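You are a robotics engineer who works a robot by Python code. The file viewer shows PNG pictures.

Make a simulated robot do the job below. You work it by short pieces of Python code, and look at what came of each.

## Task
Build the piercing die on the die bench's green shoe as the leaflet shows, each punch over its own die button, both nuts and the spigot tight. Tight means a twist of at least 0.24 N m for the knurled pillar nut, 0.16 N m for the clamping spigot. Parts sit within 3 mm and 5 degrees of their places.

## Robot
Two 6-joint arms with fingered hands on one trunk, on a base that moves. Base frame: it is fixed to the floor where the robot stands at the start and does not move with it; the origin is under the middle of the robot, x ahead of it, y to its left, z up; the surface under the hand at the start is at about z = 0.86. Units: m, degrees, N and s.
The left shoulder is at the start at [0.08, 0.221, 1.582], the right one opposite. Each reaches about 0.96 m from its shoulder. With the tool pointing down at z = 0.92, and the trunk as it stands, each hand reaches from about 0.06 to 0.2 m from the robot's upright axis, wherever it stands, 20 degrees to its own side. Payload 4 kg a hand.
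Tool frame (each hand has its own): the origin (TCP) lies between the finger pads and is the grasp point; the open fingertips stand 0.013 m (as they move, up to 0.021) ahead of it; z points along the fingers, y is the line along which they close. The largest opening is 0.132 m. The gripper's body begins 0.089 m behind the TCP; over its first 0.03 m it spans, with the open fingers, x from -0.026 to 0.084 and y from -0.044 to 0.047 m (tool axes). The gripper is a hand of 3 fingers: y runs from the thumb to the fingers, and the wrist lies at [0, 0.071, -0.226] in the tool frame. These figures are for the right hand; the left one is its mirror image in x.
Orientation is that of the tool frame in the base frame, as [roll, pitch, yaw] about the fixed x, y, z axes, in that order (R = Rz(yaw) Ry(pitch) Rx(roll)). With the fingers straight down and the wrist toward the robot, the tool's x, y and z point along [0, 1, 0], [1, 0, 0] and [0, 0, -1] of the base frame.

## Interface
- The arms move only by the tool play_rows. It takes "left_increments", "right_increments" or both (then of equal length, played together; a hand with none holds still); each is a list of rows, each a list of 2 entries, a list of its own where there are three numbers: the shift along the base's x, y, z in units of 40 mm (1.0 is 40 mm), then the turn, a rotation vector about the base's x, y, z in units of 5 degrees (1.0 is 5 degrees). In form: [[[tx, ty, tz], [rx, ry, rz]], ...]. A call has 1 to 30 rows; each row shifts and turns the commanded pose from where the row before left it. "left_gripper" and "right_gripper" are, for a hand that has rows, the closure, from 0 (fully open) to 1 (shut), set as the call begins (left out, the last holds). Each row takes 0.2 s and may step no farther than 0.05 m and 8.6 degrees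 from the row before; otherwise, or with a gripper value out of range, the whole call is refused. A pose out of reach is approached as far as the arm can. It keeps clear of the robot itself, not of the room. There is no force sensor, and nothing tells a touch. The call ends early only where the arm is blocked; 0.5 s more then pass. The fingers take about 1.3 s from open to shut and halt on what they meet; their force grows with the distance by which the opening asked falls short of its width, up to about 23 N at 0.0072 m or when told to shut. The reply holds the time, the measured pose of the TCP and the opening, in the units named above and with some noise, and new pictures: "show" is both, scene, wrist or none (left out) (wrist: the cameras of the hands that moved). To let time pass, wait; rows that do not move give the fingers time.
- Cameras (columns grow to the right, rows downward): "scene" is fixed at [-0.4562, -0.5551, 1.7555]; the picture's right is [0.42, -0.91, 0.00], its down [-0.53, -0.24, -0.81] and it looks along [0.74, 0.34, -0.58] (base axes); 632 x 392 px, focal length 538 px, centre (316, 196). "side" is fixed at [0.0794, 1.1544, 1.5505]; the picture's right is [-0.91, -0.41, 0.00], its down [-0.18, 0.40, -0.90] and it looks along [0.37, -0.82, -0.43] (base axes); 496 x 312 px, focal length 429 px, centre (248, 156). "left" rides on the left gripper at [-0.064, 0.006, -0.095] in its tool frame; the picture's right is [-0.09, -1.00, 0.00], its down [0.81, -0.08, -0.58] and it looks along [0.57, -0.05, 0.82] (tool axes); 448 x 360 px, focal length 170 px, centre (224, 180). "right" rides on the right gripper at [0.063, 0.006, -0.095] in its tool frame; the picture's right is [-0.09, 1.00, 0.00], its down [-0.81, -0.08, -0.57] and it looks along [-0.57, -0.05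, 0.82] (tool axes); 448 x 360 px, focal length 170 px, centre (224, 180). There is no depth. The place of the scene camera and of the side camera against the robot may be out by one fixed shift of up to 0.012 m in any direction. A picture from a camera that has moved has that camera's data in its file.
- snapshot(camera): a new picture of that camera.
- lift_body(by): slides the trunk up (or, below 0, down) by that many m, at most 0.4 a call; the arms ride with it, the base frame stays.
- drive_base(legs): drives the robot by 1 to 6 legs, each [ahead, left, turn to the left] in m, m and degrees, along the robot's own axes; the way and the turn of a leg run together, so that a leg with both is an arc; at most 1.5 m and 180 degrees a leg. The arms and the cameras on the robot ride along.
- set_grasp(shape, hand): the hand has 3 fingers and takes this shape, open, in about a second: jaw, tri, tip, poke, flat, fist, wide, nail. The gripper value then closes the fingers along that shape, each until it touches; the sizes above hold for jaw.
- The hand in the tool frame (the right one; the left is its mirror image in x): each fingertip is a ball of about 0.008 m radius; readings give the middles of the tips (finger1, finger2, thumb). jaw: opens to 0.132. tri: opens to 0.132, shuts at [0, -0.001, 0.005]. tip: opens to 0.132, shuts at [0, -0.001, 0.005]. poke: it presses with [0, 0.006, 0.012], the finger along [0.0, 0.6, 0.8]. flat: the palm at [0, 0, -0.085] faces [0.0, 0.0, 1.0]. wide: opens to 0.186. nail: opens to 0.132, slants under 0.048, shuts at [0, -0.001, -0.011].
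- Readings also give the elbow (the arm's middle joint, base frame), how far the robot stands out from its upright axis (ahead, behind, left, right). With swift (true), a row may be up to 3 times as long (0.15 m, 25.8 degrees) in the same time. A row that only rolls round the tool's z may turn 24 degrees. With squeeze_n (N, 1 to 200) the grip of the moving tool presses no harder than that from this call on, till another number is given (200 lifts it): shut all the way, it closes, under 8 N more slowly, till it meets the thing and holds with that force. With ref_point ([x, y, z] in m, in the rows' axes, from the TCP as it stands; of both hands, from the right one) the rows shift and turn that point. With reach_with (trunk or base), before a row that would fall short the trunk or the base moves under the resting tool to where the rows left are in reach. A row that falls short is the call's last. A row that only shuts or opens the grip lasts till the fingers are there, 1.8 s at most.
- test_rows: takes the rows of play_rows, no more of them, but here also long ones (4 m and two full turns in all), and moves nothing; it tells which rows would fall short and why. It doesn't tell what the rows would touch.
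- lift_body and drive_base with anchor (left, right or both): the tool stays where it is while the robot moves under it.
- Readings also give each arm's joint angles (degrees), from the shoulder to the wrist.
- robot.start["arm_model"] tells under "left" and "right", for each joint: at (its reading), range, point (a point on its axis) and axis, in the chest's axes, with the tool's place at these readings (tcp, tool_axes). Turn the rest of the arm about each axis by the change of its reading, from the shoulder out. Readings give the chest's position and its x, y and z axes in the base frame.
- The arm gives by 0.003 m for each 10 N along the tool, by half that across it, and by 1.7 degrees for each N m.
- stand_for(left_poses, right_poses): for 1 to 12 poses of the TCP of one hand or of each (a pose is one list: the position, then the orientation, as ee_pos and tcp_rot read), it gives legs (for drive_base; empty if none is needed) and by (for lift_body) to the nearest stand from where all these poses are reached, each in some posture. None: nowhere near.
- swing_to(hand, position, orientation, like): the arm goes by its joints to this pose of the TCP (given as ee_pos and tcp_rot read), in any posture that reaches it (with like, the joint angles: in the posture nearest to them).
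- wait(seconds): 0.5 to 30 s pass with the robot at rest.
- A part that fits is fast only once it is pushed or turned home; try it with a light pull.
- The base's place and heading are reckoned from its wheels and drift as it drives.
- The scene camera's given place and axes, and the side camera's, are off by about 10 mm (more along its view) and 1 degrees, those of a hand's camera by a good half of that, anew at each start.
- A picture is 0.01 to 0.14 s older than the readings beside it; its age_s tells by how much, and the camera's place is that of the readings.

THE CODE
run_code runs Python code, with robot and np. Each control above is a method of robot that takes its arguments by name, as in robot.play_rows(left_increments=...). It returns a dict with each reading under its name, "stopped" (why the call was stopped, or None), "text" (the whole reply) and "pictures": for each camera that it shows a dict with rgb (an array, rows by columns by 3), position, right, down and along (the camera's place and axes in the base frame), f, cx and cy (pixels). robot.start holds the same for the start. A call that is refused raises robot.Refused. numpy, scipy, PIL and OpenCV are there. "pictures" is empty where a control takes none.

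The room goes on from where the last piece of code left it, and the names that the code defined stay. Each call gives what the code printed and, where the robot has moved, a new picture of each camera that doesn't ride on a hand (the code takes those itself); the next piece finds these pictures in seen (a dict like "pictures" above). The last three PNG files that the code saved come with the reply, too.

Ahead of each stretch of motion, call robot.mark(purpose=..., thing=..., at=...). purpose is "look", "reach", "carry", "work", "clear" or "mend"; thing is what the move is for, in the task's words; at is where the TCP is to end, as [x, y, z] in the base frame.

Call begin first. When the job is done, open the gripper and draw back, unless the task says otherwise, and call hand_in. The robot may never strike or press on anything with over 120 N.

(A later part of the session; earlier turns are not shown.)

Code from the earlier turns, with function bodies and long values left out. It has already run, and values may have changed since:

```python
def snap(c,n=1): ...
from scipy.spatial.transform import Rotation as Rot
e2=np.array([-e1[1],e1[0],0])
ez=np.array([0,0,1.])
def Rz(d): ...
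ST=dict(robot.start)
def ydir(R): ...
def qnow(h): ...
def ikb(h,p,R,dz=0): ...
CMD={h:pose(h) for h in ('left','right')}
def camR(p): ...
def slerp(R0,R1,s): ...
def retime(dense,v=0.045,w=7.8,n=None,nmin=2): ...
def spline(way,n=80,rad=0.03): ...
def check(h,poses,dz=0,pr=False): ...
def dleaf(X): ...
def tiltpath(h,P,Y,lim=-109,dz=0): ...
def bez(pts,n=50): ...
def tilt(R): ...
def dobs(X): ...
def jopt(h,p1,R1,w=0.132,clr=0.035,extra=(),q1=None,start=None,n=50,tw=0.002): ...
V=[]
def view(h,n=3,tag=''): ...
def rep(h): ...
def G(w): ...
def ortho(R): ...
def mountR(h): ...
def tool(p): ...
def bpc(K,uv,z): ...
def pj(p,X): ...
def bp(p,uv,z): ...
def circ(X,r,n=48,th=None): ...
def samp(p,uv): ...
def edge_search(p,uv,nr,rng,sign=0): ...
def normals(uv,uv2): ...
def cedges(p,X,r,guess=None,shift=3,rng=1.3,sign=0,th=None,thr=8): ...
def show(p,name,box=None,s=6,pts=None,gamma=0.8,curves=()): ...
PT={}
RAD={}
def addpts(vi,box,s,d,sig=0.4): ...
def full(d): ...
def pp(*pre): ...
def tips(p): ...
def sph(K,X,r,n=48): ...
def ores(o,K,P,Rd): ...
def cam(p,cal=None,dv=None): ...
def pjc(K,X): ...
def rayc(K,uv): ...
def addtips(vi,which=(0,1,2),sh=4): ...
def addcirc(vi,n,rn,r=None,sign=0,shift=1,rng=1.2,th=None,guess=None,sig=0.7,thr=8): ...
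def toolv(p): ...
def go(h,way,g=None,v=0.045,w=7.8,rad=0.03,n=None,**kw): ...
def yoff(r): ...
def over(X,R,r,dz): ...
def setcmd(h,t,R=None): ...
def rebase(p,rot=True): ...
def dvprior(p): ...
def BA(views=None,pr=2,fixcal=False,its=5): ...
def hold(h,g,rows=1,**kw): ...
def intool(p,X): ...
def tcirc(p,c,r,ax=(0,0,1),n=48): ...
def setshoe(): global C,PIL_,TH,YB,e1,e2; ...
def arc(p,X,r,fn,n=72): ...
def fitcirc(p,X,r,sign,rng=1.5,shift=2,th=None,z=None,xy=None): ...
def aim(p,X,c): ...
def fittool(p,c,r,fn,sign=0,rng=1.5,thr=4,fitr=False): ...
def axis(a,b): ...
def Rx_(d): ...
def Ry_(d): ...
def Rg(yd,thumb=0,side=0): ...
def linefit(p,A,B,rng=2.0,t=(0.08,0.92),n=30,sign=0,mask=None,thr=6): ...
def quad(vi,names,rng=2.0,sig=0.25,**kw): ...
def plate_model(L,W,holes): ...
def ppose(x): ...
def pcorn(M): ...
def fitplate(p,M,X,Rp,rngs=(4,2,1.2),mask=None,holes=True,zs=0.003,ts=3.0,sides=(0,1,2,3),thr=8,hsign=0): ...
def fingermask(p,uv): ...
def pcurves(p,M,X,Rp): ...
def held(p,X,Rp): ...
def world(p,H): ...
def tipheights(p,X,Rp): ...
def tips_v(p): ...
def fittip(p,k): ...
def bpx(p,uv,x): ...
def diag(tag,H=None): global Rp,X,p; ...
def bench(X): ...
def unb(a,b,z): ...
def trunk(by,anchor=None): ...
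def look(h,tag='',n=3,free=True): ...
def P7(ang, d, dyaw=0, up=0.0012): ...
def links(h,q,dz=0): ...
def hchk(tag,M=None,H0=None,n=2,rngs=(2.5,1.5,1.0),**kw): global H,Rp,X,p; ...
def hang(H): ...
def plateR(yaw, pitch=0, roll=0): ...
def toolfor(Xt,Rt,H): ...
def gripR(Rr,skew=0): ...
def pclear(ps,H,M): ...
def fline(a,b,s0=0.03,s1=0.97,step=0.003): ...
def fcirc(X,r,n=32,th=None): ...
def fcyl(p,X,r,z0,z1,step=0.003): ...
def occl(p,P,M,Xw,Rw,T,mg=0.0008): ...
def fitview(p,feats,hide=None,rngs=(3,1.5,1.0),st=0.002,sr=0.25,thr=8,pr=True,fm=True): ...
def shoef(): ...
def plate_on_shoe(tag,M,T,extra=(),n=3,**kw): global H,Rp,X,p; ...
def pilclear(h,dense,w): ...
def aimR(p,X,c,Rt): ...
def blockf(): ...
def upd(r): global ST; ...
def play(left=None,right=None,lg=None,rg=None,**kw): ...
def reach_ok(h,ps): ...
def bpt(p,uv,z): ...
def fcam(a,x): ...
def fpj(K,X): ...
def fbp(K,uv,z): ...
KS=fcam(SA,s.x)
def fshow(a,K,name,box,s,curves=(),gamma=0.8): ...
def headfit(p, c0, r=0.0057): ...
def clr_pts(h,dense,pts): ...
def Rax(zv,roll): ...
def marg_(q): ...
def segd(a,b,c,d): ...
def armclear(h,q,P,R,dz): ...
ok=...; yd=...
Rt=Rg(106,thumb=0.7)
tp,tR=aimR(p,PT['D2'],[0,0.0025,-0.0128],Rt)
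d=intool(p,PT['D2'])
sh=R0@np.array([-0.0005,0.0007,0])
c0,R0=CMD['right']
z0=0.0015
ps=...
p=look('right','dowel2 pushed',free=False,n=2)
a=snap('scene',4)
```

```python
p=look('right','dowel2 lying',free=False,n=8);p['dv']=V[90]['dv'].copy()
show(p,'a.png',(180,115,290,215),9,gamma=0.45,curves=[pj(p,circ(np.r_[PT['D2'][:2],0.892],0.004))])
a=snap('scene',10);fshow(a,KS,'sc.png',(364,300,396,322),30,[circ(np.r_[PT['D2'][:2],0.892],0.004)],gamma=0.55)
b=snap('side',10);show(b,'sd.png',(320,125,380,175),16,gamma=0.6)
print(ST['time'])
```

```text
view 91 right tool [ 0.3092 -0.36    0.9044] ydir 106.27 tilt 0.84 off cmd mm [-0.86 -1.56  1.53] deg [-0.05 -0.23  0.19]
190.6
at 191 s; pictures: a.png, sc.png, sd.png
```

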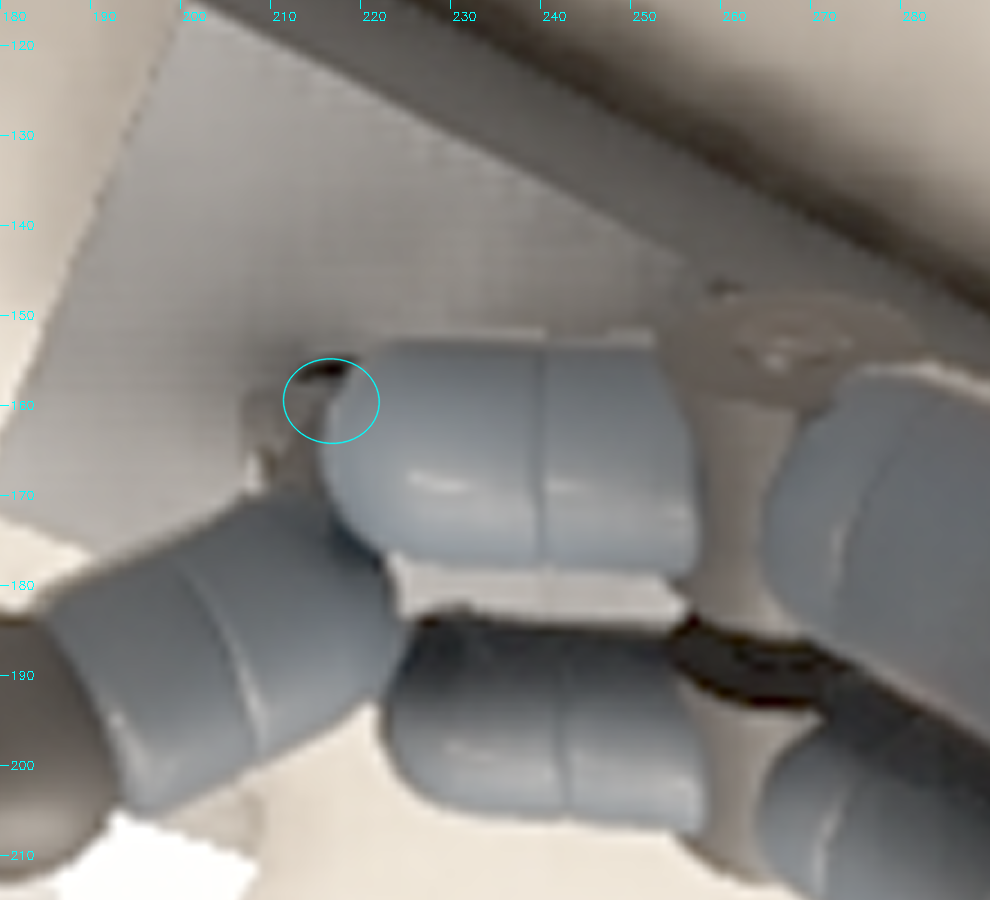

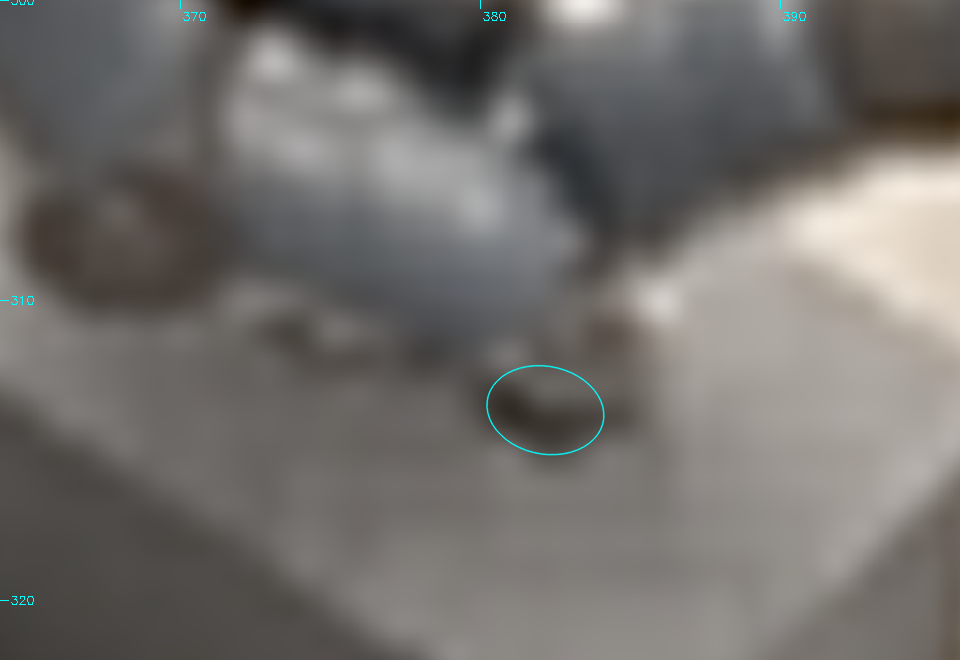

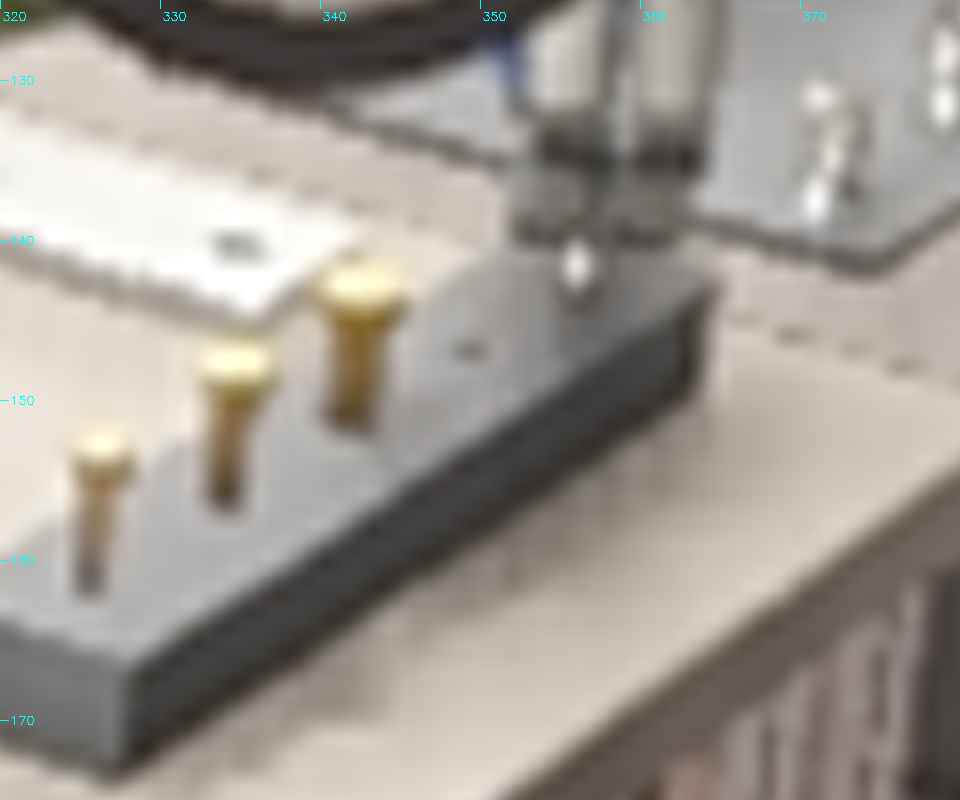

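```python
c0,R0=CMD['right']
robot.mark(purpose='mend',thing='second dowel',at=(c0+[0,0,0.03]).tolist())
play(right=[(c0+[0,0,d],R0) for d in(0.005,0.014,0.025,0.03)],rg=G(0.04),squeeze_n=200)
p=look('right','dowel2 lying',n=6)
e=fitview(p,blockf()+[fcirc(np.r_[PT['D1'][:2],0.892],0.0041)])
show(p,'a.png',(195,130,255,175),16,gamma=0.8,curves=[pj(p,circ(np.r_[PT['D2'][:2],0.892],0.004))])
a=snap('scene',8);fshow(a,KS,'sc.png',(364,300,396,322),30,[],gamma=0.7)
print(ST['time'])
```

```text
right t=191.9 pos [ 0.3102 -0.3608  0.9321] err mm [ 0.2 -2.4 -0.7] deg [-0.07 -0.23  0.12] w 0.0394 q [  20.   -24.   109.9  -34.3  -64.5 -117. ] chest z 1.579
view 92 right tool [ 0.3104 -0.3609  0.9324] ydir 106.16 tilt 0.74 off cmd mm [ 0.36 -2.51 -0.47] deg [-0.15 -0.24  0.08]
fitview d mm [ 0.24  1.14 -0.22] +- [0.52 0.6  0.68] deg [ 0.06 -0.01  0.05] | per feat (n,mean,med): [(23, -0.0, 0.12), (22, 0.0, 0.0), (15, -0.08, 0.25)]
191.9
at 192 s; pictures: scene, side, a.png, sc.png
```

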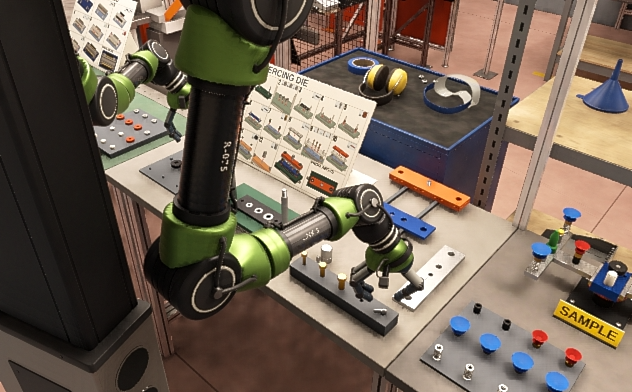

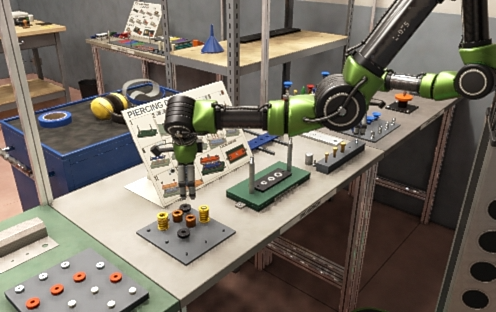

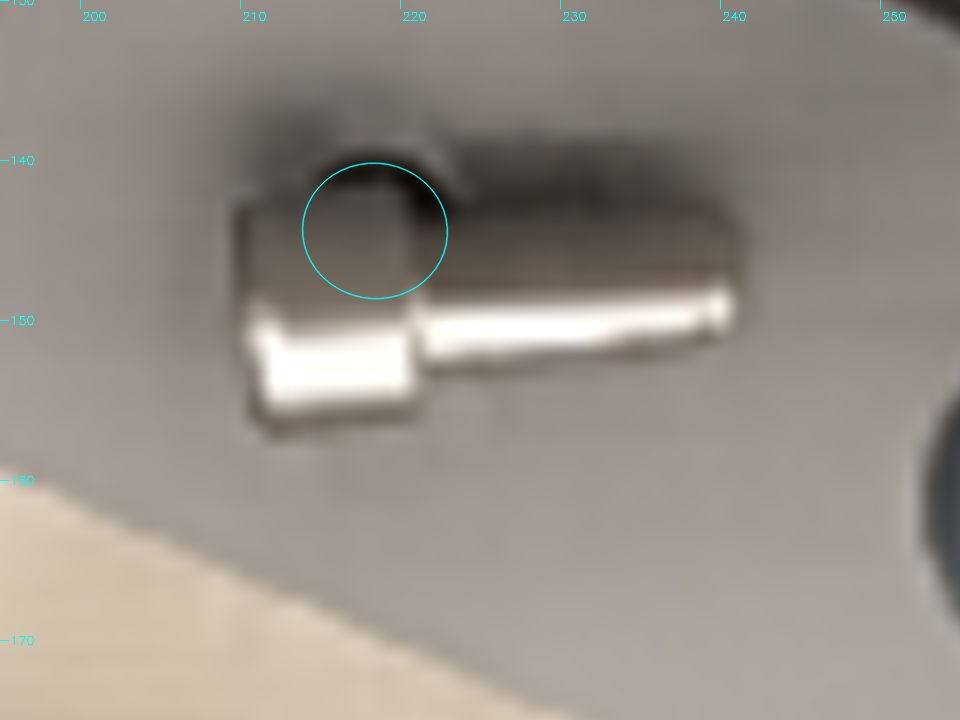

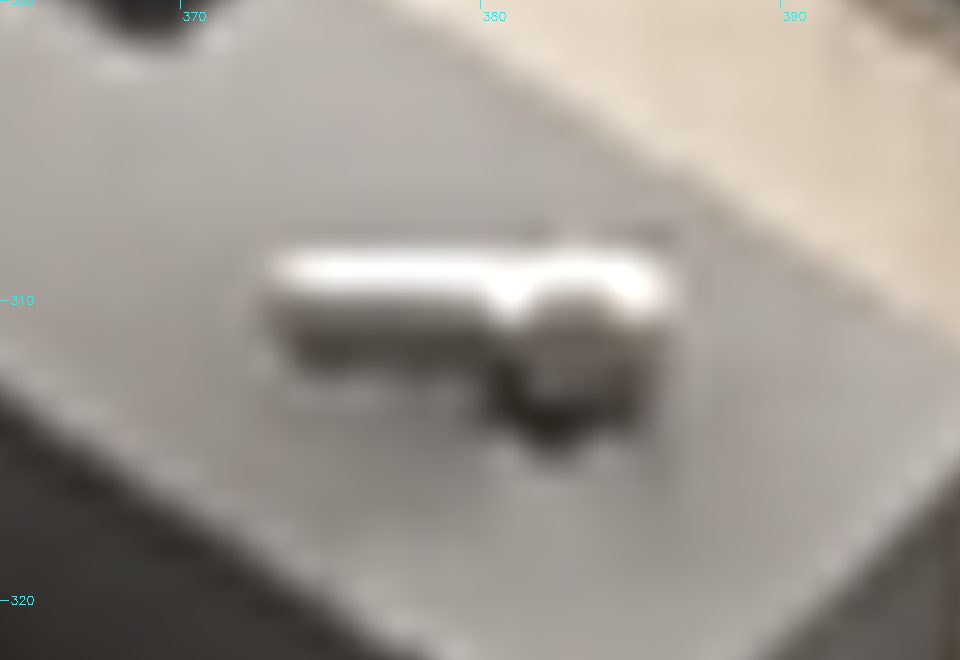

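```python
p=V[92];K=cam(p)
U=lambda x,y:(195+x/16,130+y/16)
def dirn(az,el): return np.array([np.cos(np.radians(az))*np.cos(np.radians(el)),np.sin(np.radians(az))*np.cos(np.radians(el)),np.sin(np.radians(el))])
def dcurves(p,Hc,d,rh=0.0061,rs=0.0037,lh=0.0085,ls=0.018):
    a=np.cross(d,[0.3,0.5,0.81]);a/=np.linalg.norm(a);b=np.cross(d,a);th=np.linspace(0,2*np.pi,40)[:,None];ring=np.cos(th)*a+np.sin(th)*b
    o=cam(p)[0];n=np.cross(d,Hc-o);n/=np.linalg.norm(n);cv=[]
    for s,r in((-lh/2,rh),(lh/2,rh),(lh/2+ls,rs)):cv.append(pj(p,Hc+s*d+r*ring))
    for sg in(1,-1):
        cv.append(pj(p,np.array([Hc-lh/2*d+sg*rh*n,Hc+lh/2*d+sg*rh*n])));cv.append(pj(p,np.array([Hc+lh/2*d+sg*rs*n,Hc+(lh/2+ls)*d+sg*rs*n])))
    return cv
def rdist(p,uv,Hc,d):
    K=cam(p);r=rayc(K,np.array([uv]))[0];n=np.cross(r,d);n/=np.linalg.norm(n);dist=(K[0]-Hc)@n
    s=np.linalg.lstsq(np.c_[d,-r],K[0]-Hc,rcond=None)[0][0];return dist,s
Hc=bp(p,U(328,312),0.8975);Tp=bp(p,U(735,280),0.8958);d=(Tp-Hc);print(np.linalg.norm(d));d/=np.linalg.norm(d);print(Hc,bench(Hc),np.degrees(np.arctan2(d[1],d[0])),np.degrees(np.arcsin(d[2])),(np.r_[PT['D2'][:2],Hc[2]]-Hc)@d)
for n,uv in dict(h1=(300,198),h2=(330,432),s1=(470,208),s2=(470,376),s3=(680,205),s4=(680,357),top=(232,215),top2=(256,425),und=(412,200),und2=(420,415),tip=(745,250)).items():print(n,np.round(np.array(rdist(p,U(*uv),Hc,d))*1e3,2))
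show(p,'a.png',(195,130,255,175),16,gamma=0.8,curves=dcurves(p,Hc,d))
# finger joints in jaw at a small opening (view 75)
q=V[75]
def bptx(p,uv,x):
    t,R=toolv(p);K=cam(p);d=R.T@rayc(K,np.array([uv],float))[0];o=R.T@(K[0]-t);return o+d*(x-o[0])/d[0]
show(q,'b.png',(100,130,380,340),4,gamma=0.6)
```

```text
0.02218746335690203
[ 0.311  -0.3663  0.8975] [ 0.4035 -0.2609  0.8975] 103.61955303066878 -4.394300440511166 0.002541158891107351
h1 [-6.11 -0.98]
h2 [ 6.42 -0.44]
s1 [-4.9   8.08]
s2 [4.01 7.4 ]
s3 [-4.21 19.42]
s4 [ 3.89 18.91]
top [-5.5  -4.69]
top2 [ 5.72 -4.41]
und [-5.56  5.  ]
und2 [5.89 4.51]
tip [-1.56 22.82]
at 192 s; pictures: a.png, b.png
```

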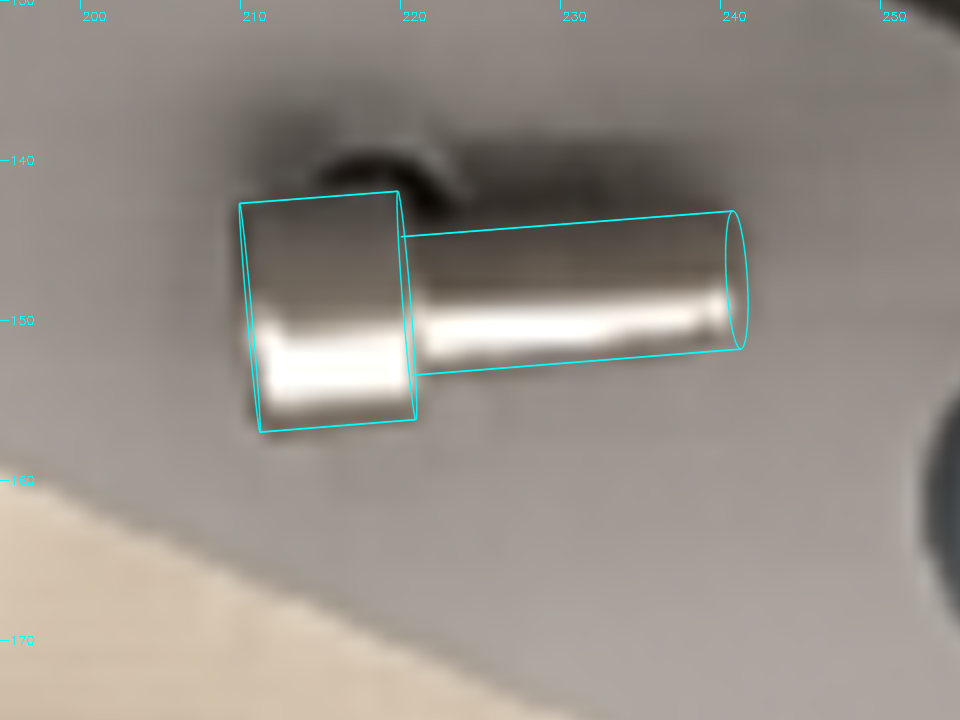

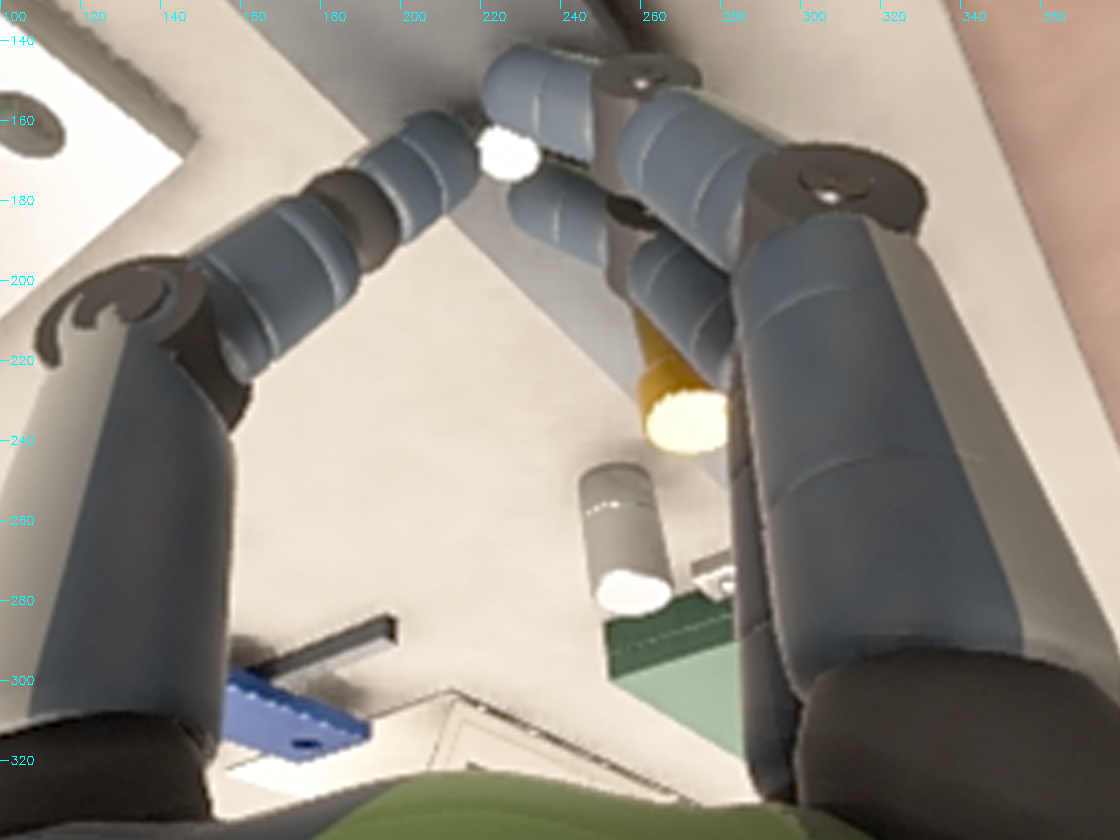

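```python
q=V[75]
for n,uv,x in(('tDIP',(187,184),0.0),('tPIP',(131,204),0.012),('fDIP',(260.5,150.5),0.0205),('fPIP',(307.5,178.5),0.0225)):print(n,np.round(bptx(q,uv,x)*1e3,1))
for n in('wh_s','wh_m','wh_l','wh_L'):
    Xc,rr,rms,e=fitcirc(V[72],PT[n],{'wh_s':.004,'wh_m':.0055,'wh_l':.007,'wh_L':.0085}[n],1,shift=2);print(n,Xc,rr,rms)
print({k:v for k,v in RAD.items() if k.startswith('wh')})
def pinch(side,D):
    """side=-1: thumb+finger2, +1: thumb+finger1; returns pinch centre, axis a, direction w to the free finger, n"""
    L=D+0.017-0.0017;dy=np.sqrt(L*L-0.012**2)
    T=np.array([0,-0.0005-dy/2,0.004]);F=np.array([side*0.012,-0.0005+dy/2,0.005]);a=(F-T)/np.linalg.norm(F-T)
    w=np.array([-side*a[1],abs(a[0]),0]);w/=np.linalg.norm(w);n=np.cross(a,w);n*=np.sign(n[2])
    return T+a*(D/2+0.009-0.00085),a,w,n
def leanR(side,D,az,lam,atilt=-2.0):
    """tool orientation: free-finger side points to azimuth az and is raised by lam"""
    c,a,w,n=pinch(side,D);dh=dirn(az,0);l=np.radians(lam)
    ww=np.cos(l)*dh+np.sin(l)*ez;nw=-np.cos(l)*ez+np.sin(l)*dh;aw=np.cross(ww,nw)*np.sign(np.cross(w,n)@a)
    R=np.column_stack([aw,ww,nw])@np.column_stack([a,w,n]).T
    return Rot.from_rotvec(np.cross(aw,ez)*np.radians(atilt)).as_matrix()@R
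cB,aB,wB,nB=pinch(-1,0.0122);print(cB,aB,wB,nB)
Rk=leanR(-1,0.0122,103.6,48);print(np.linalg.det(Rk),Rk@aB,Rk@wB,Rk[:,2])
```

```text
tDIP [  0.  -23.8 -11.3]
tPIP [ 12.  -42.8 -41.2]
fDIP [ 20.5  23.2 -12.4]
fPIP [ 22.5  36.3 -44.6]
wh_s [ 0.4518 -0.4099  0.8722] 0.004225533219060988 0.1666803220474378
wh_m [ 0.4865 -0.4196  0.8722] 0.005718336450619863 0.1491659113905816
wh_l [ 0.521  -0.4295  0.8721] 0.007265151045568157 0.16180952087024855
wh_L [ 0.3951 -0.3939  0.8722] 0.00848384312007477 0.14347023140474663
{}
[-0.0062 -0.0001  0.0045] [-0.4361  0.8992  0.0363] [0.8998 0.4364 0.    ] [ 0.0159 -0.0327  0.9993]
1.0000000000000002 [ 0.9714  0.235  -0.0349] [-0.1321  0.6565  0.7427] [-0.162   0.7249 -0.6695]
at 192 s; pictures: none, as the robot has not moved
```

```python
def hand_caps(h,shape='jaw',w=0.006,extra=0.0):
    """rough capsules of the hand in the tool frame at a small opening w"""
    s=1 if h=='right' else -1;g=(w-0.003)/2
    f=lambda x:[((x,0.009+g,0.005),.008),((x,0.0232+g*.95,-0.0124),.0092),((x,0.0363+g*.65,-0.0446),.0125),((x,0.03,-0.09),.016)]
    t=[((0,-0.0107-g,0.004),.009),((0,-0.0238-g*.95,-0.0113),.0095),((0,-0.0428-g*.65,-0.0412),.0145),((0,-0.03,-0.09),.016)]
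    out=[]
    for ch in(f(0.012),f(-0.012),t):
        for (a,ra),(b,rb) in zip(ch[:-1],ch[1:]):
            for u in np.linspace(0,1,6):out.append((np.array(a)*(1-u)+np.array(b)*u,ra*(1-u)+rb*u))
    out+=[(np.array(a),r) for a,r in(((0,0.02,-0.112),.028),((0,-0.018,-0.112),.028),((s*0.07,0.006,-0.103),.017),((s*0.045,0.006,-0.125),.01),((0,0.03,-0.17),.042),((0,0.071,-0.226),.055))]
    return out
def dbox(Xb,lo,hi): return np.linalg.norm(np.maximum(0,np.maximum(np.array(lo)-Xb,Xb-np.array(hi))))
def dcyl(X,c,r,top): return np.hypot(max(0,np.linalg.norm(X[:2]-c[:2])-r),max(0,X[2]-top))
OB={'table':lambda X:X[2]-0.861,'block':lambda X:dbox(bench(X),(0.376,-0.2835,0),(0.424,-0.0167,0.892)),'white':lambda X:dbox(bench(X),(0.472,-0.291,0),(0.702,-0.232,0.872)),
 'spigot':lambda X:dcyl(X,PT['SG'],0.013,0.9005),'Ps':lambda X:dcyl(X,PT['Ps'],0.007,0.928),'Pm':lambda X:dcyl(X,PT['Pm'],0.0085,0.928),'Pl':lambda X:dcyl(X,PT['Pl'],0.01,0.928),
 'shoe':lambda X:dbox(bench(X),(0.405,0.046,0),(0.535,0.3145,0.8845)),'PR':lambda X:dcyl(X,PT['PR'],0.008,1.004),'PL':lambda X:dcyl(X,PT['PL'],0.008,1.004),
 'blue':lambda X:dbox(bench(X),(0.676,-0.186,0),(0.738,0.047,0.881)),'leaf':dleaf}
def hclear(h,poses,w=0.006,skip=0,names=None,caps=None):
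    caps=caps or hand_caps(h,w=w);res={}
    for t,R in poses:
        for i,(a,r) in enumerate(caps):
            if skip and i<54 and i%18<skip:continue
            Xa=t+R@a
            for n in names or OB:
                d=OB[n](Xa)-r
                if d<res.get(n,(9,))[0]:res[n]=(d,i)
    return {n:(round(d*1e3,1),i) for n,(d,i) in sorted(res.items(),key=lambda a:a[1][0]) if d<0.03}
Hc=bp(V[92],U(328,312),0.8977);print(Hc)
for lam in(44,48,52):
    Rk=leanR(-1,0.0122,103.6,lam);tk=Hc+[0,0,0.0025]-Rk@cB
    print(lam,np.round(ikb('right',tk,Rk)),hclear('right',[(tk,Rk)],w=0.008,skip=1),np.round(links('right',ikb('right',tk,Rk))[2],3))
WM=np.array([0.4864,-0.4198,0.872])
for az in(60,103.6,130,150,180):
    Ri=leanR(-1,0.0122,az,-15);ti=WM+[0,0,0.016]-Ri@cB;q=ikb('right',ti,Ri);print(az,round(ydir(Ri)),None if q is None else np.round(q),hclear('right',[(ti,Ri)],w=0.008))
print(qnow('right'))
```

```text
[ 0.3109 -0.3663  0.8977]
44 [  39.    9.   66.  -16. -114.  -92.] {'block': (np.float64(0.9), 37)} [ 0.151 -0.281  1.214]
48 [  40.   11.   61.  -15. -115.  -94.] {'block': (np.float64(0.7), 37)} [ 0.162 -0.292  1.219]
52 [  41.   14.   55.  -13. -114.  -96.] {'block': (np.float64(0.5), 37)} [ 0.174 -0.306  1.225]
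60 -4 [  16.   34.   29.  -20. -107.   -5.] {'white': (np.float64(2.0), 0), 'table': (np.float64(13.0), 0)}
103.6 39 [ 12.  15.  60. -43. -98. -43.] {'white': (np.float64(2.0), 0), 'table': (np.float64(13.0), 0)}
130 66 [ 12.   6.  72. -49. -80. -64.] {'white': (np.float64(2.0), 0), 'table': (np.float64(13.0), 0)}
150 86 [ 15.   1.  78. -49. -64. -80.] {'white': (np.float64(2.0), 0), 'table': (np.float64(13.0), 0)}
180 116 [  24.   -4.   83.  -32.  -39. -117.] {'white': (np.float64(2.0), 0), 'table': (np.float64(13.0), 0)}
[  20.   -24.   109.9  -34.3  -64.5 -117. ]
at 192 s; pictures: none, as the robot has not moved
```

```python
for az in(103.6,107,110,115):
    row=[]
    for lam in(30,36,42,48,54,60,66):
        Rk=leanR(-1,0.0122,az,lam);tk=Hc+[0,0,0.0025]-Rk@cB;q=ikb('right',tk,Rk,0.007);row.append(None if q is None else round(q[4],1))
    print(az,row)
Rk=leanR(-1,0.0122,105,54);tk=Hc+[0,0,0.0025]-Rk@cB
for n,dv_ in(('up',[0,0,0.02]),('back',-Rk[:,2]*0.02),('x+',[0.02,0,0]),('y-',[0,-0.02,0]),('x-',[-0.02,0,0]),('y+',[0,0.02,0])):print(n,np.round(ikb('right',tk+dv_,Rk),1))
for lam in(54,60,66):
    Rk=leanR(-1,0.0122,105,lam);tk=Hc+[0,0,0.0025]-Rk@cB;print(lam,np.round(ikb('right',tk,Rk)),hclear('right',[(tk,Rk)],w=0.008,skip=1))
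print(ST['trunk travel left (down, up)'])
```

```text
103.6 [np.float64(-111.0), np.float64(-112.2), np.float64(-113.0), np.float64(-113.1), np.float64(-112.4), np.float64(-109.6), None]
107 [np.float64(-110.1), np.float64(-111.4), np.float64(-112.2), np.float64(-112.5), np.float64(-111.7), np.float64(-108.6), None]
110 [np.float64(-109.3), np.float64(-110.7), np.float64(-111.6), np.float64(-111.8), np.float64(-111.0), np.float64(-107.8), None]
115 [np.float64(-107.9), np.float64(-109.4), np.float64(-110.4), np.float64(-110.7), np.float64(-109.9), np.float64(-106.4), None]
up [  40.9   13.9   58.2  -14.  -118.2  -98.8]
back [  42.1   17.4   51.7  -14.5 -115.   -99.1]
x+ [  39.3   19.2   46.6  -12.  -112.5  -95.6]
y- [  42.8   18.8   47.3  -14.7 -111.9  -99. ]
x- [  42.7   12.9   56.   -14.9 -114.6  -99.7]
y+ [  38.9   13.3   55.4  -12.  -115.3  -95.9]
54 [  41.   16.   52.  -13. -114.  -98.] {'block': (np.float64(0.4), 37)}
60 [  42.   22.   39.  -12. -112. -100.] {'block': (np.float64(0.1), 37)}
Traceback (most recent call last):
  File "code128", line 9, in <module>
    Rk=leanR(-1,0.0122,105,lam);tk=Hc+[0,0,0.0025]-Rk@cB;print(lam,np.round(ikb('right',tk,Rk)),hclear('right',[(tk,Rk)],w=0.008,skip=1))
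                                                                   ~~~~~~~~^^^^^^^^^^^^^^^^^^^^
TypeError: loop of ufunc does not support argument 0 of type NoneType which has no callable rint method
at 192 s; pictures: none, as the robot has not moved
```

```python
for lam in(48,54,58):
  for at,sh in((-4,0),(0,0.016),(8,0.016)):
    Rk=leanR(-1,0.0122,104.5,lam,at);tk=Hc-sh*e2+[0,0,0.0025 if at<0 else 0.0005]-Rk@cB;q=ikb('right',tk,Rk,0.006)
    T_=tk+Rk@(cB-aB*0.0142);F_=tk+Rk@(cB+aB*0.0133)
    print(lam,at,sh,None if q is None else np.round(q,1),'T',np.round(bench(T_),4),'F',np.round(bench(F_),4),hclear('right',[(tk,Rk)],w=0.008,skip=1))
```

```text
48 -4 0 [  39.    12.7   57.7  -15.7 -113.9  -93.3] T [ 0.3913 -0.2683  0.9012] F [ 0.4147 -0.254   0.8993] {'block': (np.float64(1.3), 37)}
48 0 0.016 [  42.3   12.4   58.5  -15.2 -111.1  -97.2] T [ 0.3913 -0.2843  0.8982] F [ 0.4148 -0.27    0.8982] {'block': (np.float64(-0.4), 37), 'table': (np.float64(29.1), 37)}
48 8 0.016 [  45.3    9.5   63.5  -11.2 -107.8 -101.8] T [ 0.3914 -0.2842  0.8962] F [ 0.4146 -0.2701  0.9001] {'block': (np.float64(-2.2), 37), 'table': (np.float64(26.8), 37)}
54 -4 0 [  40.5   17.5   47.7  -13.8 -112.9  -95.7] T [ 0.3913 -0.2683  0.9012] F [ 0.4147 -0.254   0.8993] {'block': (np.float64(1.0), 37)}
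54 0 0.016 [  43.6   17.3   48.3  -13.5 -110.3  -99.6] T [ 0.3913 -0.2843  0.8982] F [ 0.4148 -0.27    0.8982] {'block': (np.float64(-0.6), 37), 'table': (np.float64(28.8), 37)}
54 8 0.016 [  46.3   14.1   54.1   -9.9 -107.8 -104.6] T [ 0.3914 -0.2842  0.8962] F [ 0.4146 -0.2701  0.9001] {'block': (np.float64(-2.4), 37), 'table': (np.float64(26.4), 37)}
58 -4 0 [  41.4   21.6   38.9  -12.6 -111.2  -97. ] T [ 0.3913 -0.2683  0.9012] F [ 0.4147 -0.254   0.8993] {'block': (np.float64(0.8), 37)}
58 0 0.016 [  44.4   21.5   39.4  -12.4 -108.6 -101. ] T [ 0.3913 -0.2843  0.8982] F [ 0.4148 -0.27    0.8982] {'block': (np.float64(-0.8), 37), 'table': (np.float64(28.6), 37)}
58 8 0.016 [  46.8   17.9   46.3   -9.  -106.9 -106.3] T [ 0.3914 -0.2842  0.8962] F [ 0.4146 -0.2701  0.9001] {'block': (np.float64(-2.6), 37), 'table': (np.float64(26.2), 37)}
at 192 s; pictures: none, as the robot has not moved
```

```python
Rk=leanR(-1,0.0122,105,57,-4);dh=dirn(105,0)
p=V[92]
pre,tR=aimR(p,Hc+[0,0,0.0028]-dh*0.019+[0,0,0.006],cB,Rk)
c0,R0=CMD['right']
way=[(c0+[0.008,-0.022,-0.002],slerp(R0,tR,0.55)),(pre+[0.004,-0.008,0.004],slerp(R0,tR,0.92)),(pre,tR)]
dense=spline([CMD['right']]+way,rad=0.02);ps=retime(dense)
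OB['dowel2']=lambda X:np.linalg.norm(X-(Hc+dh*np.clip((X-Hc)@dh,0,0.02)))-0.0075
print(len(ps),check('right',dense),hclear('right',dense[::3],w=0.016))
fin=(pre+dh*0.019-[0,0,0.006],tR)
if reach_ok('right',ps+[fin]):
    robot.mark(purpose='mend',thing='second dowel',at=fin[0].tolist())
    upd(robot.set_grasp(shape='jaw',hand='right'))
    play(right=[CMD['right']]*2+ps,rg=G(0.016))
    p=look('right','lean pre',n=4)
    e=fitview(p,blockf()+[fcirc(np.r_[PT['D1'][:2],0.892],0.0041)])
    show(p,'a.png',(130,90,330,260),5,gamma=0.7,curves=dcurves(p,Hc,d,lh=0.009,rs=0.0039))
```

```text
13 2.047134976329957 {'block': (np.float64(6.1), 36), 'dowel2': (np.float64(9.9), 18)}
right t=199.1 pos [ 0.3127 -0.3851  0.9136] err mm [-0.4 -0.5 -0.9] deg [-0.41  0.05  0.18] w 0.0174 q [  42.8   21.4   42.7  -15.  -113.5  -99.3] chest z 1.5804
view 93 right tool [ 0.3137 -0.3858  0.9141] ydir 27.83 tilt 56.82 off cmd mm [ 0.62 -1.11 -0.33] deg [-0.42  0.09  0.11]
fitview d mm [ 0.88  1.12 -0.27] +- [0.59 0.39 0.7 ] deg [0.03 0.01 0.02] | per feat (n,mean,med): [(56, 0.0, 0.13), (79, -0.11, 0.12), (6, -0.1, 0.16), (32, 0.05, 0.12)]
at 199 s; pictures: scene, side, a.png
```

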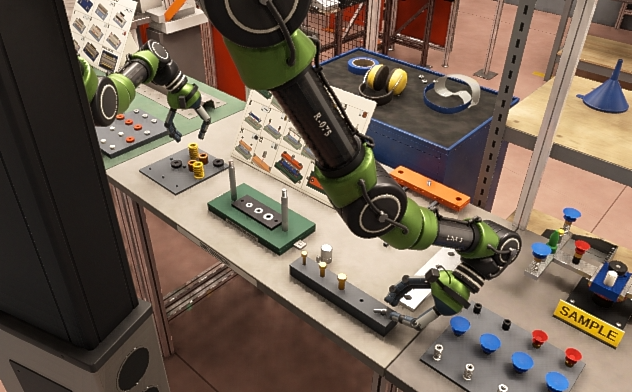

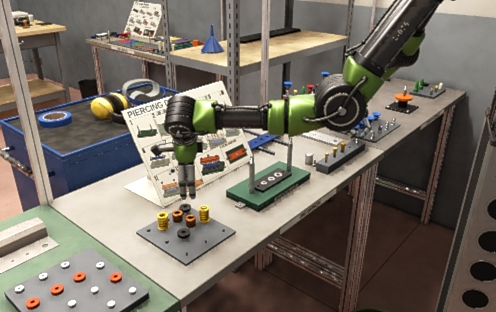

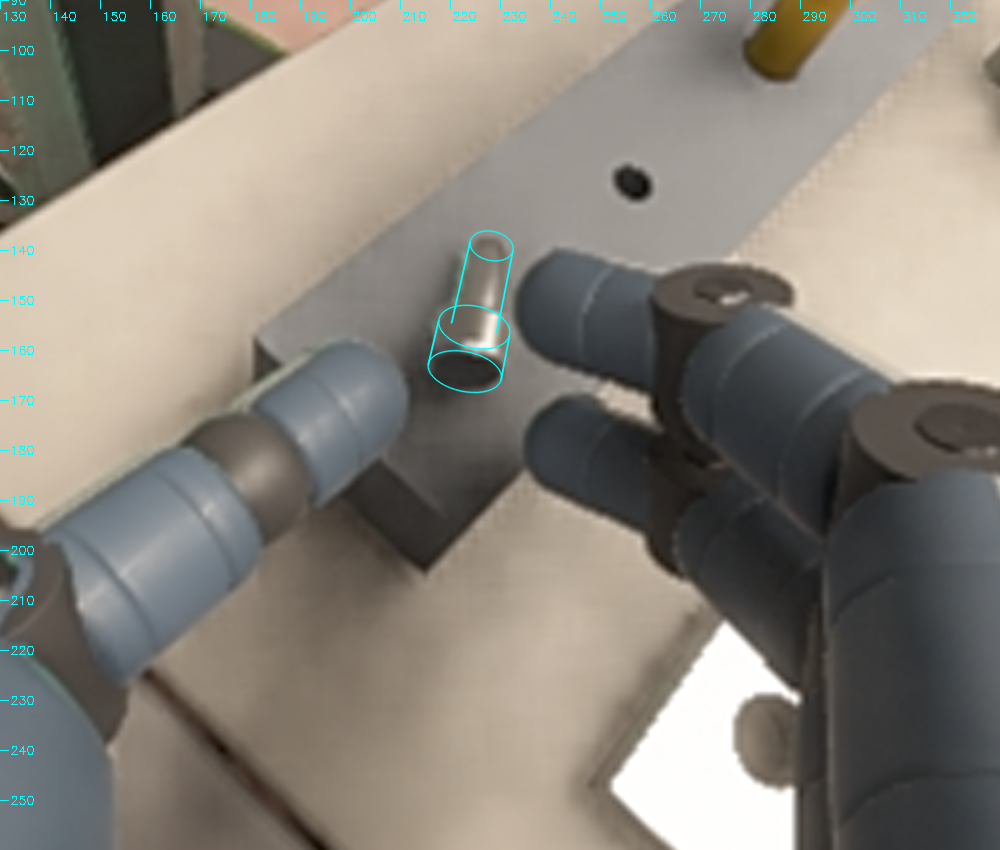

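```python
show(p,'a.png',(205,130,245,175),16,gamma=0.7,curves=dcurves(p,Hc,d,lh=0.009,rs=0.0039))
tp,tR=aimR(p,Hc+[0,0,0.0033],cB,Rk);c0,R0=CMD['right']
ps=[(c0+(tp-c0)*[a,a,b],slerp(R0,tR,b)) for a,b in((0.2,0.3),(0.6,0.65),(0.9,0.9),(1,1))]
if reach_ok('right',ps):
    play(right=ps)
    p=look('right','lean at',n=4,free=False)
    e=fitview(p,blockf()+[fcirc(np.r_[PT['D1'][:2],0.892],0.0041)])
    t,R=toolv(p);tv=tips_v(p);dd=dirn(103.6,0);aa=dirn(13.6,0)
    print('tips rel. head (along, across, up)',np.round(np.c_[(tv-Hc)@dd,(tv-Hc)@aa,tv[:,2]-Hc[2]]*1e3,1).tolist(),'pinch centre',np.round(np.array([(t+R@cB-Hc)@v for v in(dd,aa,ez)])*1e3,2))
    show(p,'b.png',(190,130,270,210),12,gamma=0.6,curves=dcurves(p,Hc,d,lh=0.009,rs=0.0039))
```

```text
right t=200.5 pos [ 0.3076 -0.3686  0.9102] err mm [ 0.3 -1.   1.3] deg [-0.27  0.05  0.22] w 0.0174 q [  42.    18.4   46.5  -14.  -114.2  -98.8] chest z 1.5804
view 94 right tool [ 0.3074 -0.369   0.9095] ydir 27.86 tilt 57.01 off cmd mm [ 0.03 -1.45  0.64] deg [-0.31  0.08  0.19]
fitview d mm [ 1.29  0.54 -0.95] +- [0.55 0.37 0.63] deg [ 0.06 -0.02 -0.  ] | per feat (n,mean,med): [(54, 0.04, 0.12), (76, -0.17, 0.25), (7, -0.08, 0.0), (17, 0.19, 0.25)]
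tips rel. head (along, across, up) [[12.5, 7.6, 22.8], [1.7, 17.3, 4.1], [-2.6, -18.8, 3.5]] pinch centre [-0.8  -0.28  3.64]
at 201 s; pictures: scene, side, a.png, b.png
```

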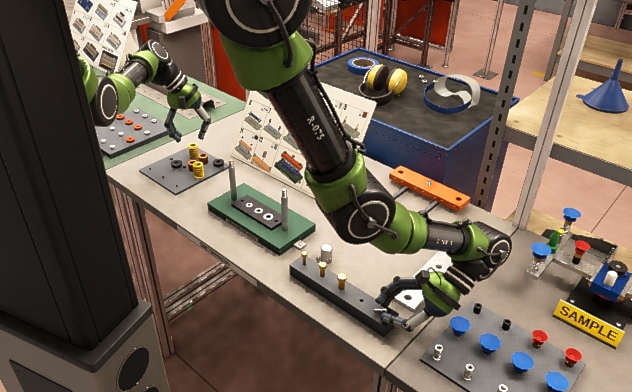

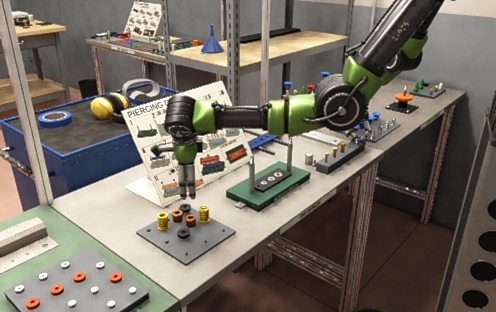

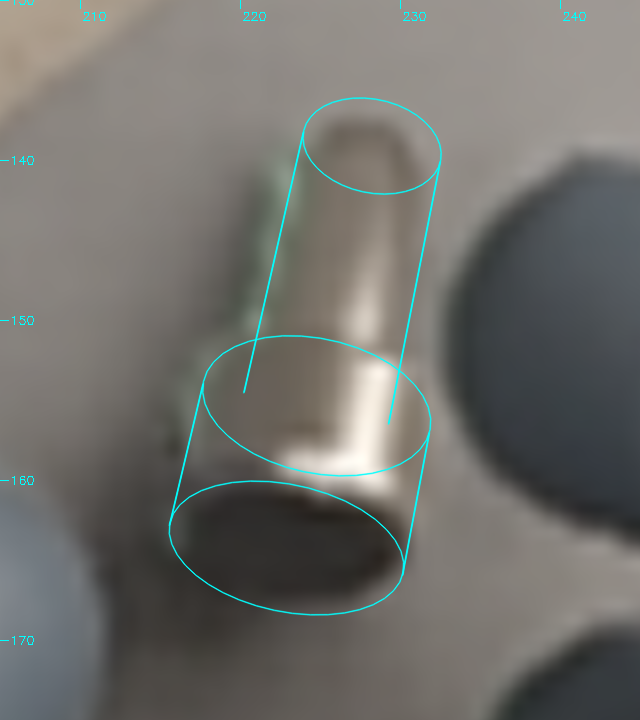

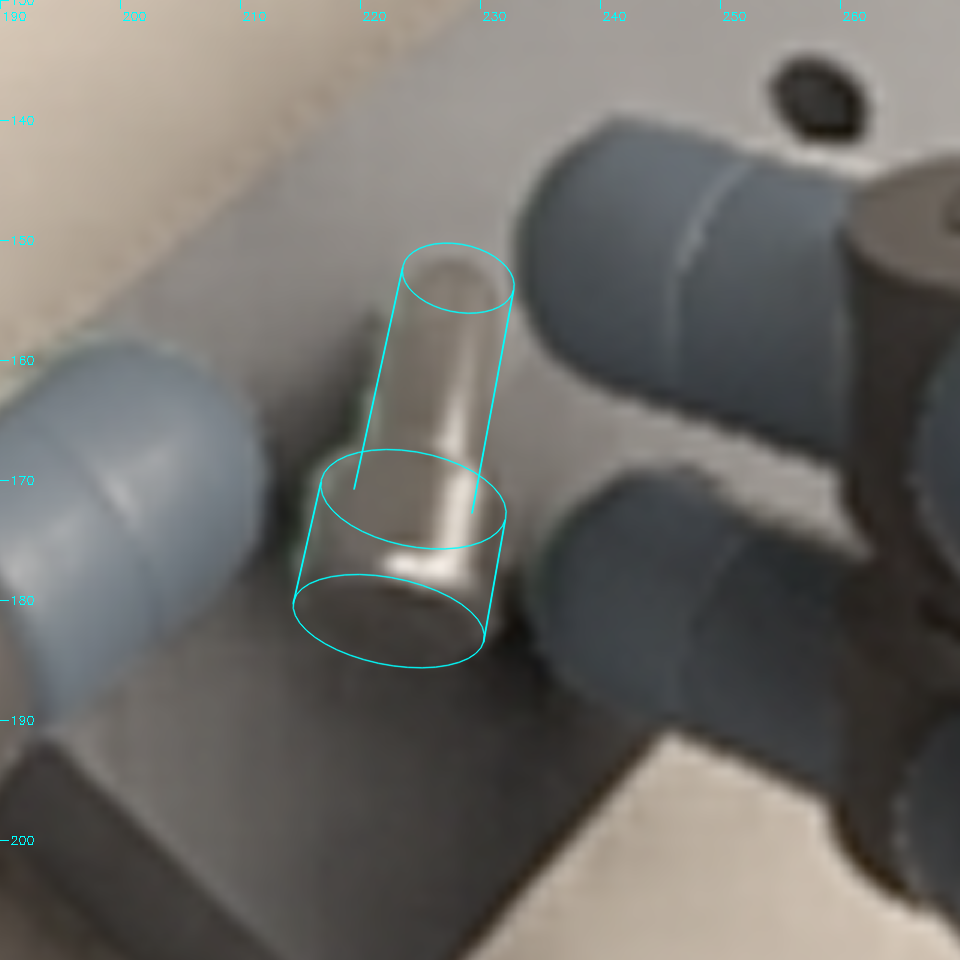

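```python
c0,R0=CMD['right'];sh=dd*0.0008-aa*0.0002
play(right=[(c0+sh-[0,0,z],R0) for z in(0.0003,0.0008,0.0012,0.0018,0.002)],rg=G(0.005),squeeze_n=3)
p=look('right','lean pinch',n=4,free=False)
e=fitview(p,blockf()+[fcirc(np.r_[PT['D1'][:2],0.892],0.0041)])
t,R=toolv(p);tv=tips_v(p)
print('tips rel. head (along, across, up)',np.round(np.c_[(tv-Hc)@dd,(tv-Hc)@aa,tv[:,2]-Hc[2]]*1e3,1).tolist(),ST['right_fingertips'],'pinch centre',np.round(np.array([(t+R@cB-Hc)@v for v in(dd,aa,ez)])*1e3,2))
show(p,'b.png',(190,130,270,210),12,gamma=0.6,curves=dcurves(p,Hc,d,lh=0.009,rs=0.0039))
```

```text
right t=202.1 pos [ 0.3052 -0.3684  0.9087] err mm [-1.8 -1.6  1.8] deg [-0.23 -0.11  0.07] w 0.0096 q [  42.    18.5   46.   -13.9 -113.9  -98.8] chest z 1.5805
view 95 right tool [ 0.3058 -0.3682  0.9085] ydir 27.75 tilt 57.06 off cmd mm [-1.13 -1.35  1.62] deg [-0.22 -0.1   0.09]
fitview d mm [ 2.12  0.34 -0.65] +- [0.55 0.39 0.63] deg [ 0.03 -0.05  0.04] | per feat (n,mean,med): [(57, 0.04, 0.12), (73, -0.11, 0.13), (4, -0.16, 0.16), (24, 0.16, 0.14)]
tips rel. head (along, across, up) [[10.3, 2.2, 21.4], [0.5, 13.1, 2.1], [-0.8, -13.4, 5.0]] [[0.012, 0.0111, 0.0031], [-0.0121, 0.0126, 0.0051], [0.0001, -0.0111, 0.003]] pinch centre [-0.08 -0.8   2.9 ]
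at 202 s; pictures: scene, side, b.png
```

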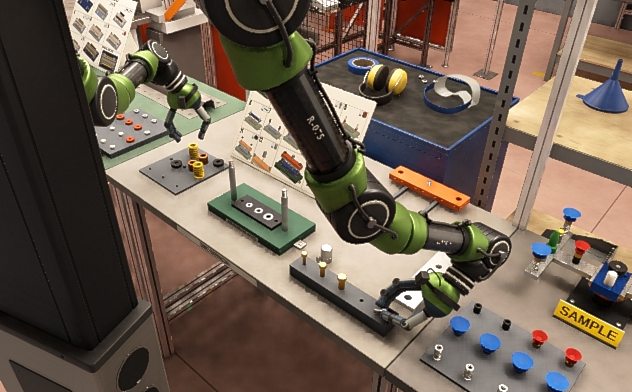

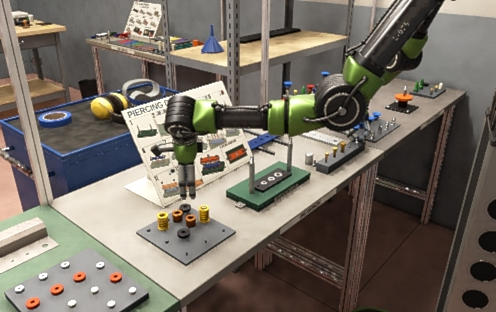

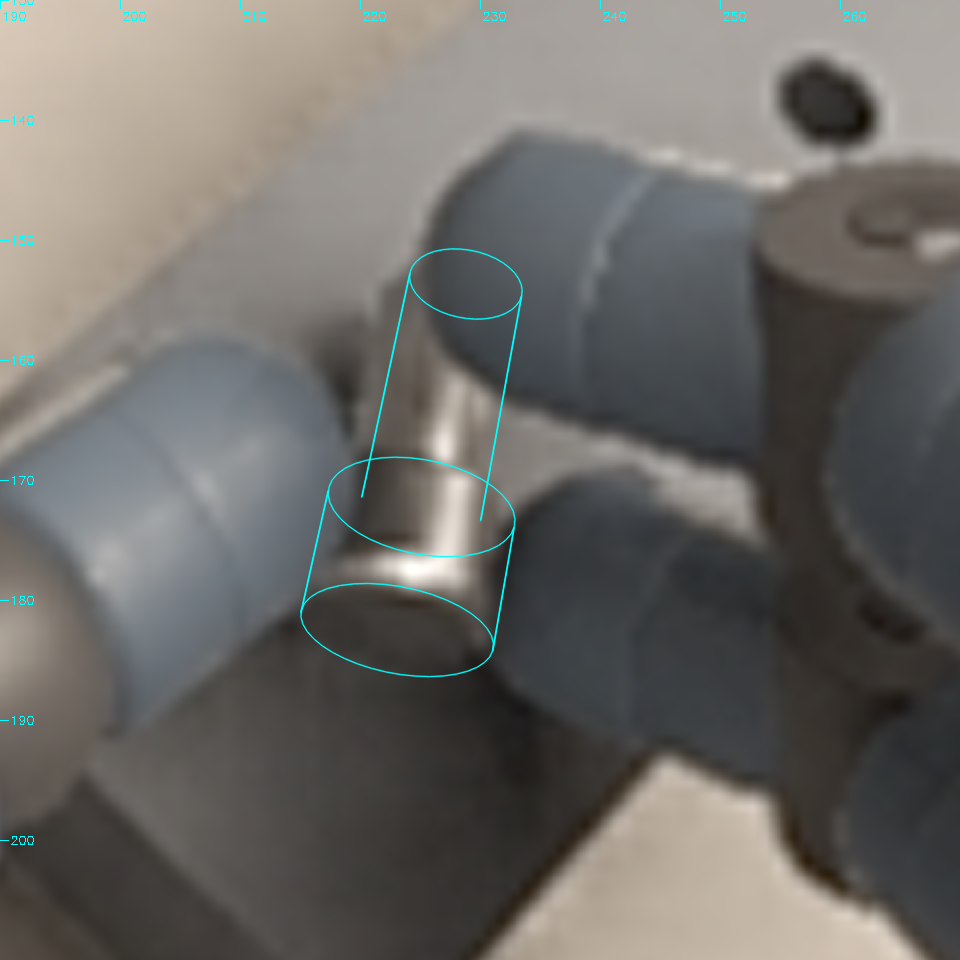

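```python
p=V[95];t,R=toolv(p);c0,R0=CMD['right']
cP=R.T@(Hc+[0,0,0.0035]-t)   # middle of the line between the two tips, in the tool
def about(az,roll):  # turn about the vertical to azimuth az, and roll about the dowel's axis (thumb down +)
    dh=dirn(az,0);aw=dirn(az-90,0)
    return Rot.from_rotvec(np.cross(aw,ez)*np.radians(roll)).as_matrix()@Rz(az-105)@R
E=unb(0.4125,-0.2790,0)
def stp(s,z,az,roll):
    P=Hc*(1-s)+E*s;P[2]=z;return aimR(p,P,cP,about(az,roll))
# CMD is 1.3 mm lower than the hand while it presses; z below is where the hand would be if free
zc=0.0013
ps=[stp(0.06,0.9014+zc,106,0),stp(0.25,0.9018+zc,112,0.5),stp(0.48,0.9020+zc,119,1),stp(0.7,0.9020+zc,126,1.5),stp(0.88,0.9018+zc,133,2.5),stp(0.98,0.9010+zc,138.5,5),stp(1,0.8995+zc,141,9.5),stp(1,0.8980+zc,141.5,13.5),stp(1,0.8968+zc,141.5,15)]
for a in ps[::2]:
    tt=a[0]+(t-c0)-[0,0,zc];tv=tt+np.array(ST['right_fingertips'])@(a[1]@R0.T@R).T
    print(np.round(ikb('right',*a)),'F',np.round(bench(tv[1]),4),'T',np.round(bench(tv[2]),4))
print(hclear('right',[ps[-1]],w=0.009,skip=1))
print(reach_ok('right',ps))
```

```text
[  41.   20.   44.  -14. -113.  -98.] F [ 0.4149 -0.2548  0.9   ] T [ 0.3929 -0.2697  0.9029]
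[  37.   22.   39.  -20. -109. -106.] F [ 0.4169 -0.2601  0.9009] T [ 0.3987 -0.2796  0.9033]
[  32.   24.   38.  -26. -104. -115.] F [ 0.4179 -0.2654  0.901 ] T [ 0.405  -0.2887  0.9027]
[  32.   22.   41.  -25. -101. -124.] F [ 0.4174 -0.2667  0.9003] T [ 0.4078 -0.2917  0.8988]
[  33.   22.   42.  -22.  -99. -128.] F [ 0.4172 -0.2668  0.8989] T [ 0.408  -0.2916  0.8948]
{'dowel2': (np.float64(1.1), 19), 'block': (np.float64(2.1), 19), 'table': (np.float64(23.1), 37)}
True
at 202 s; pictures: scene, side
```

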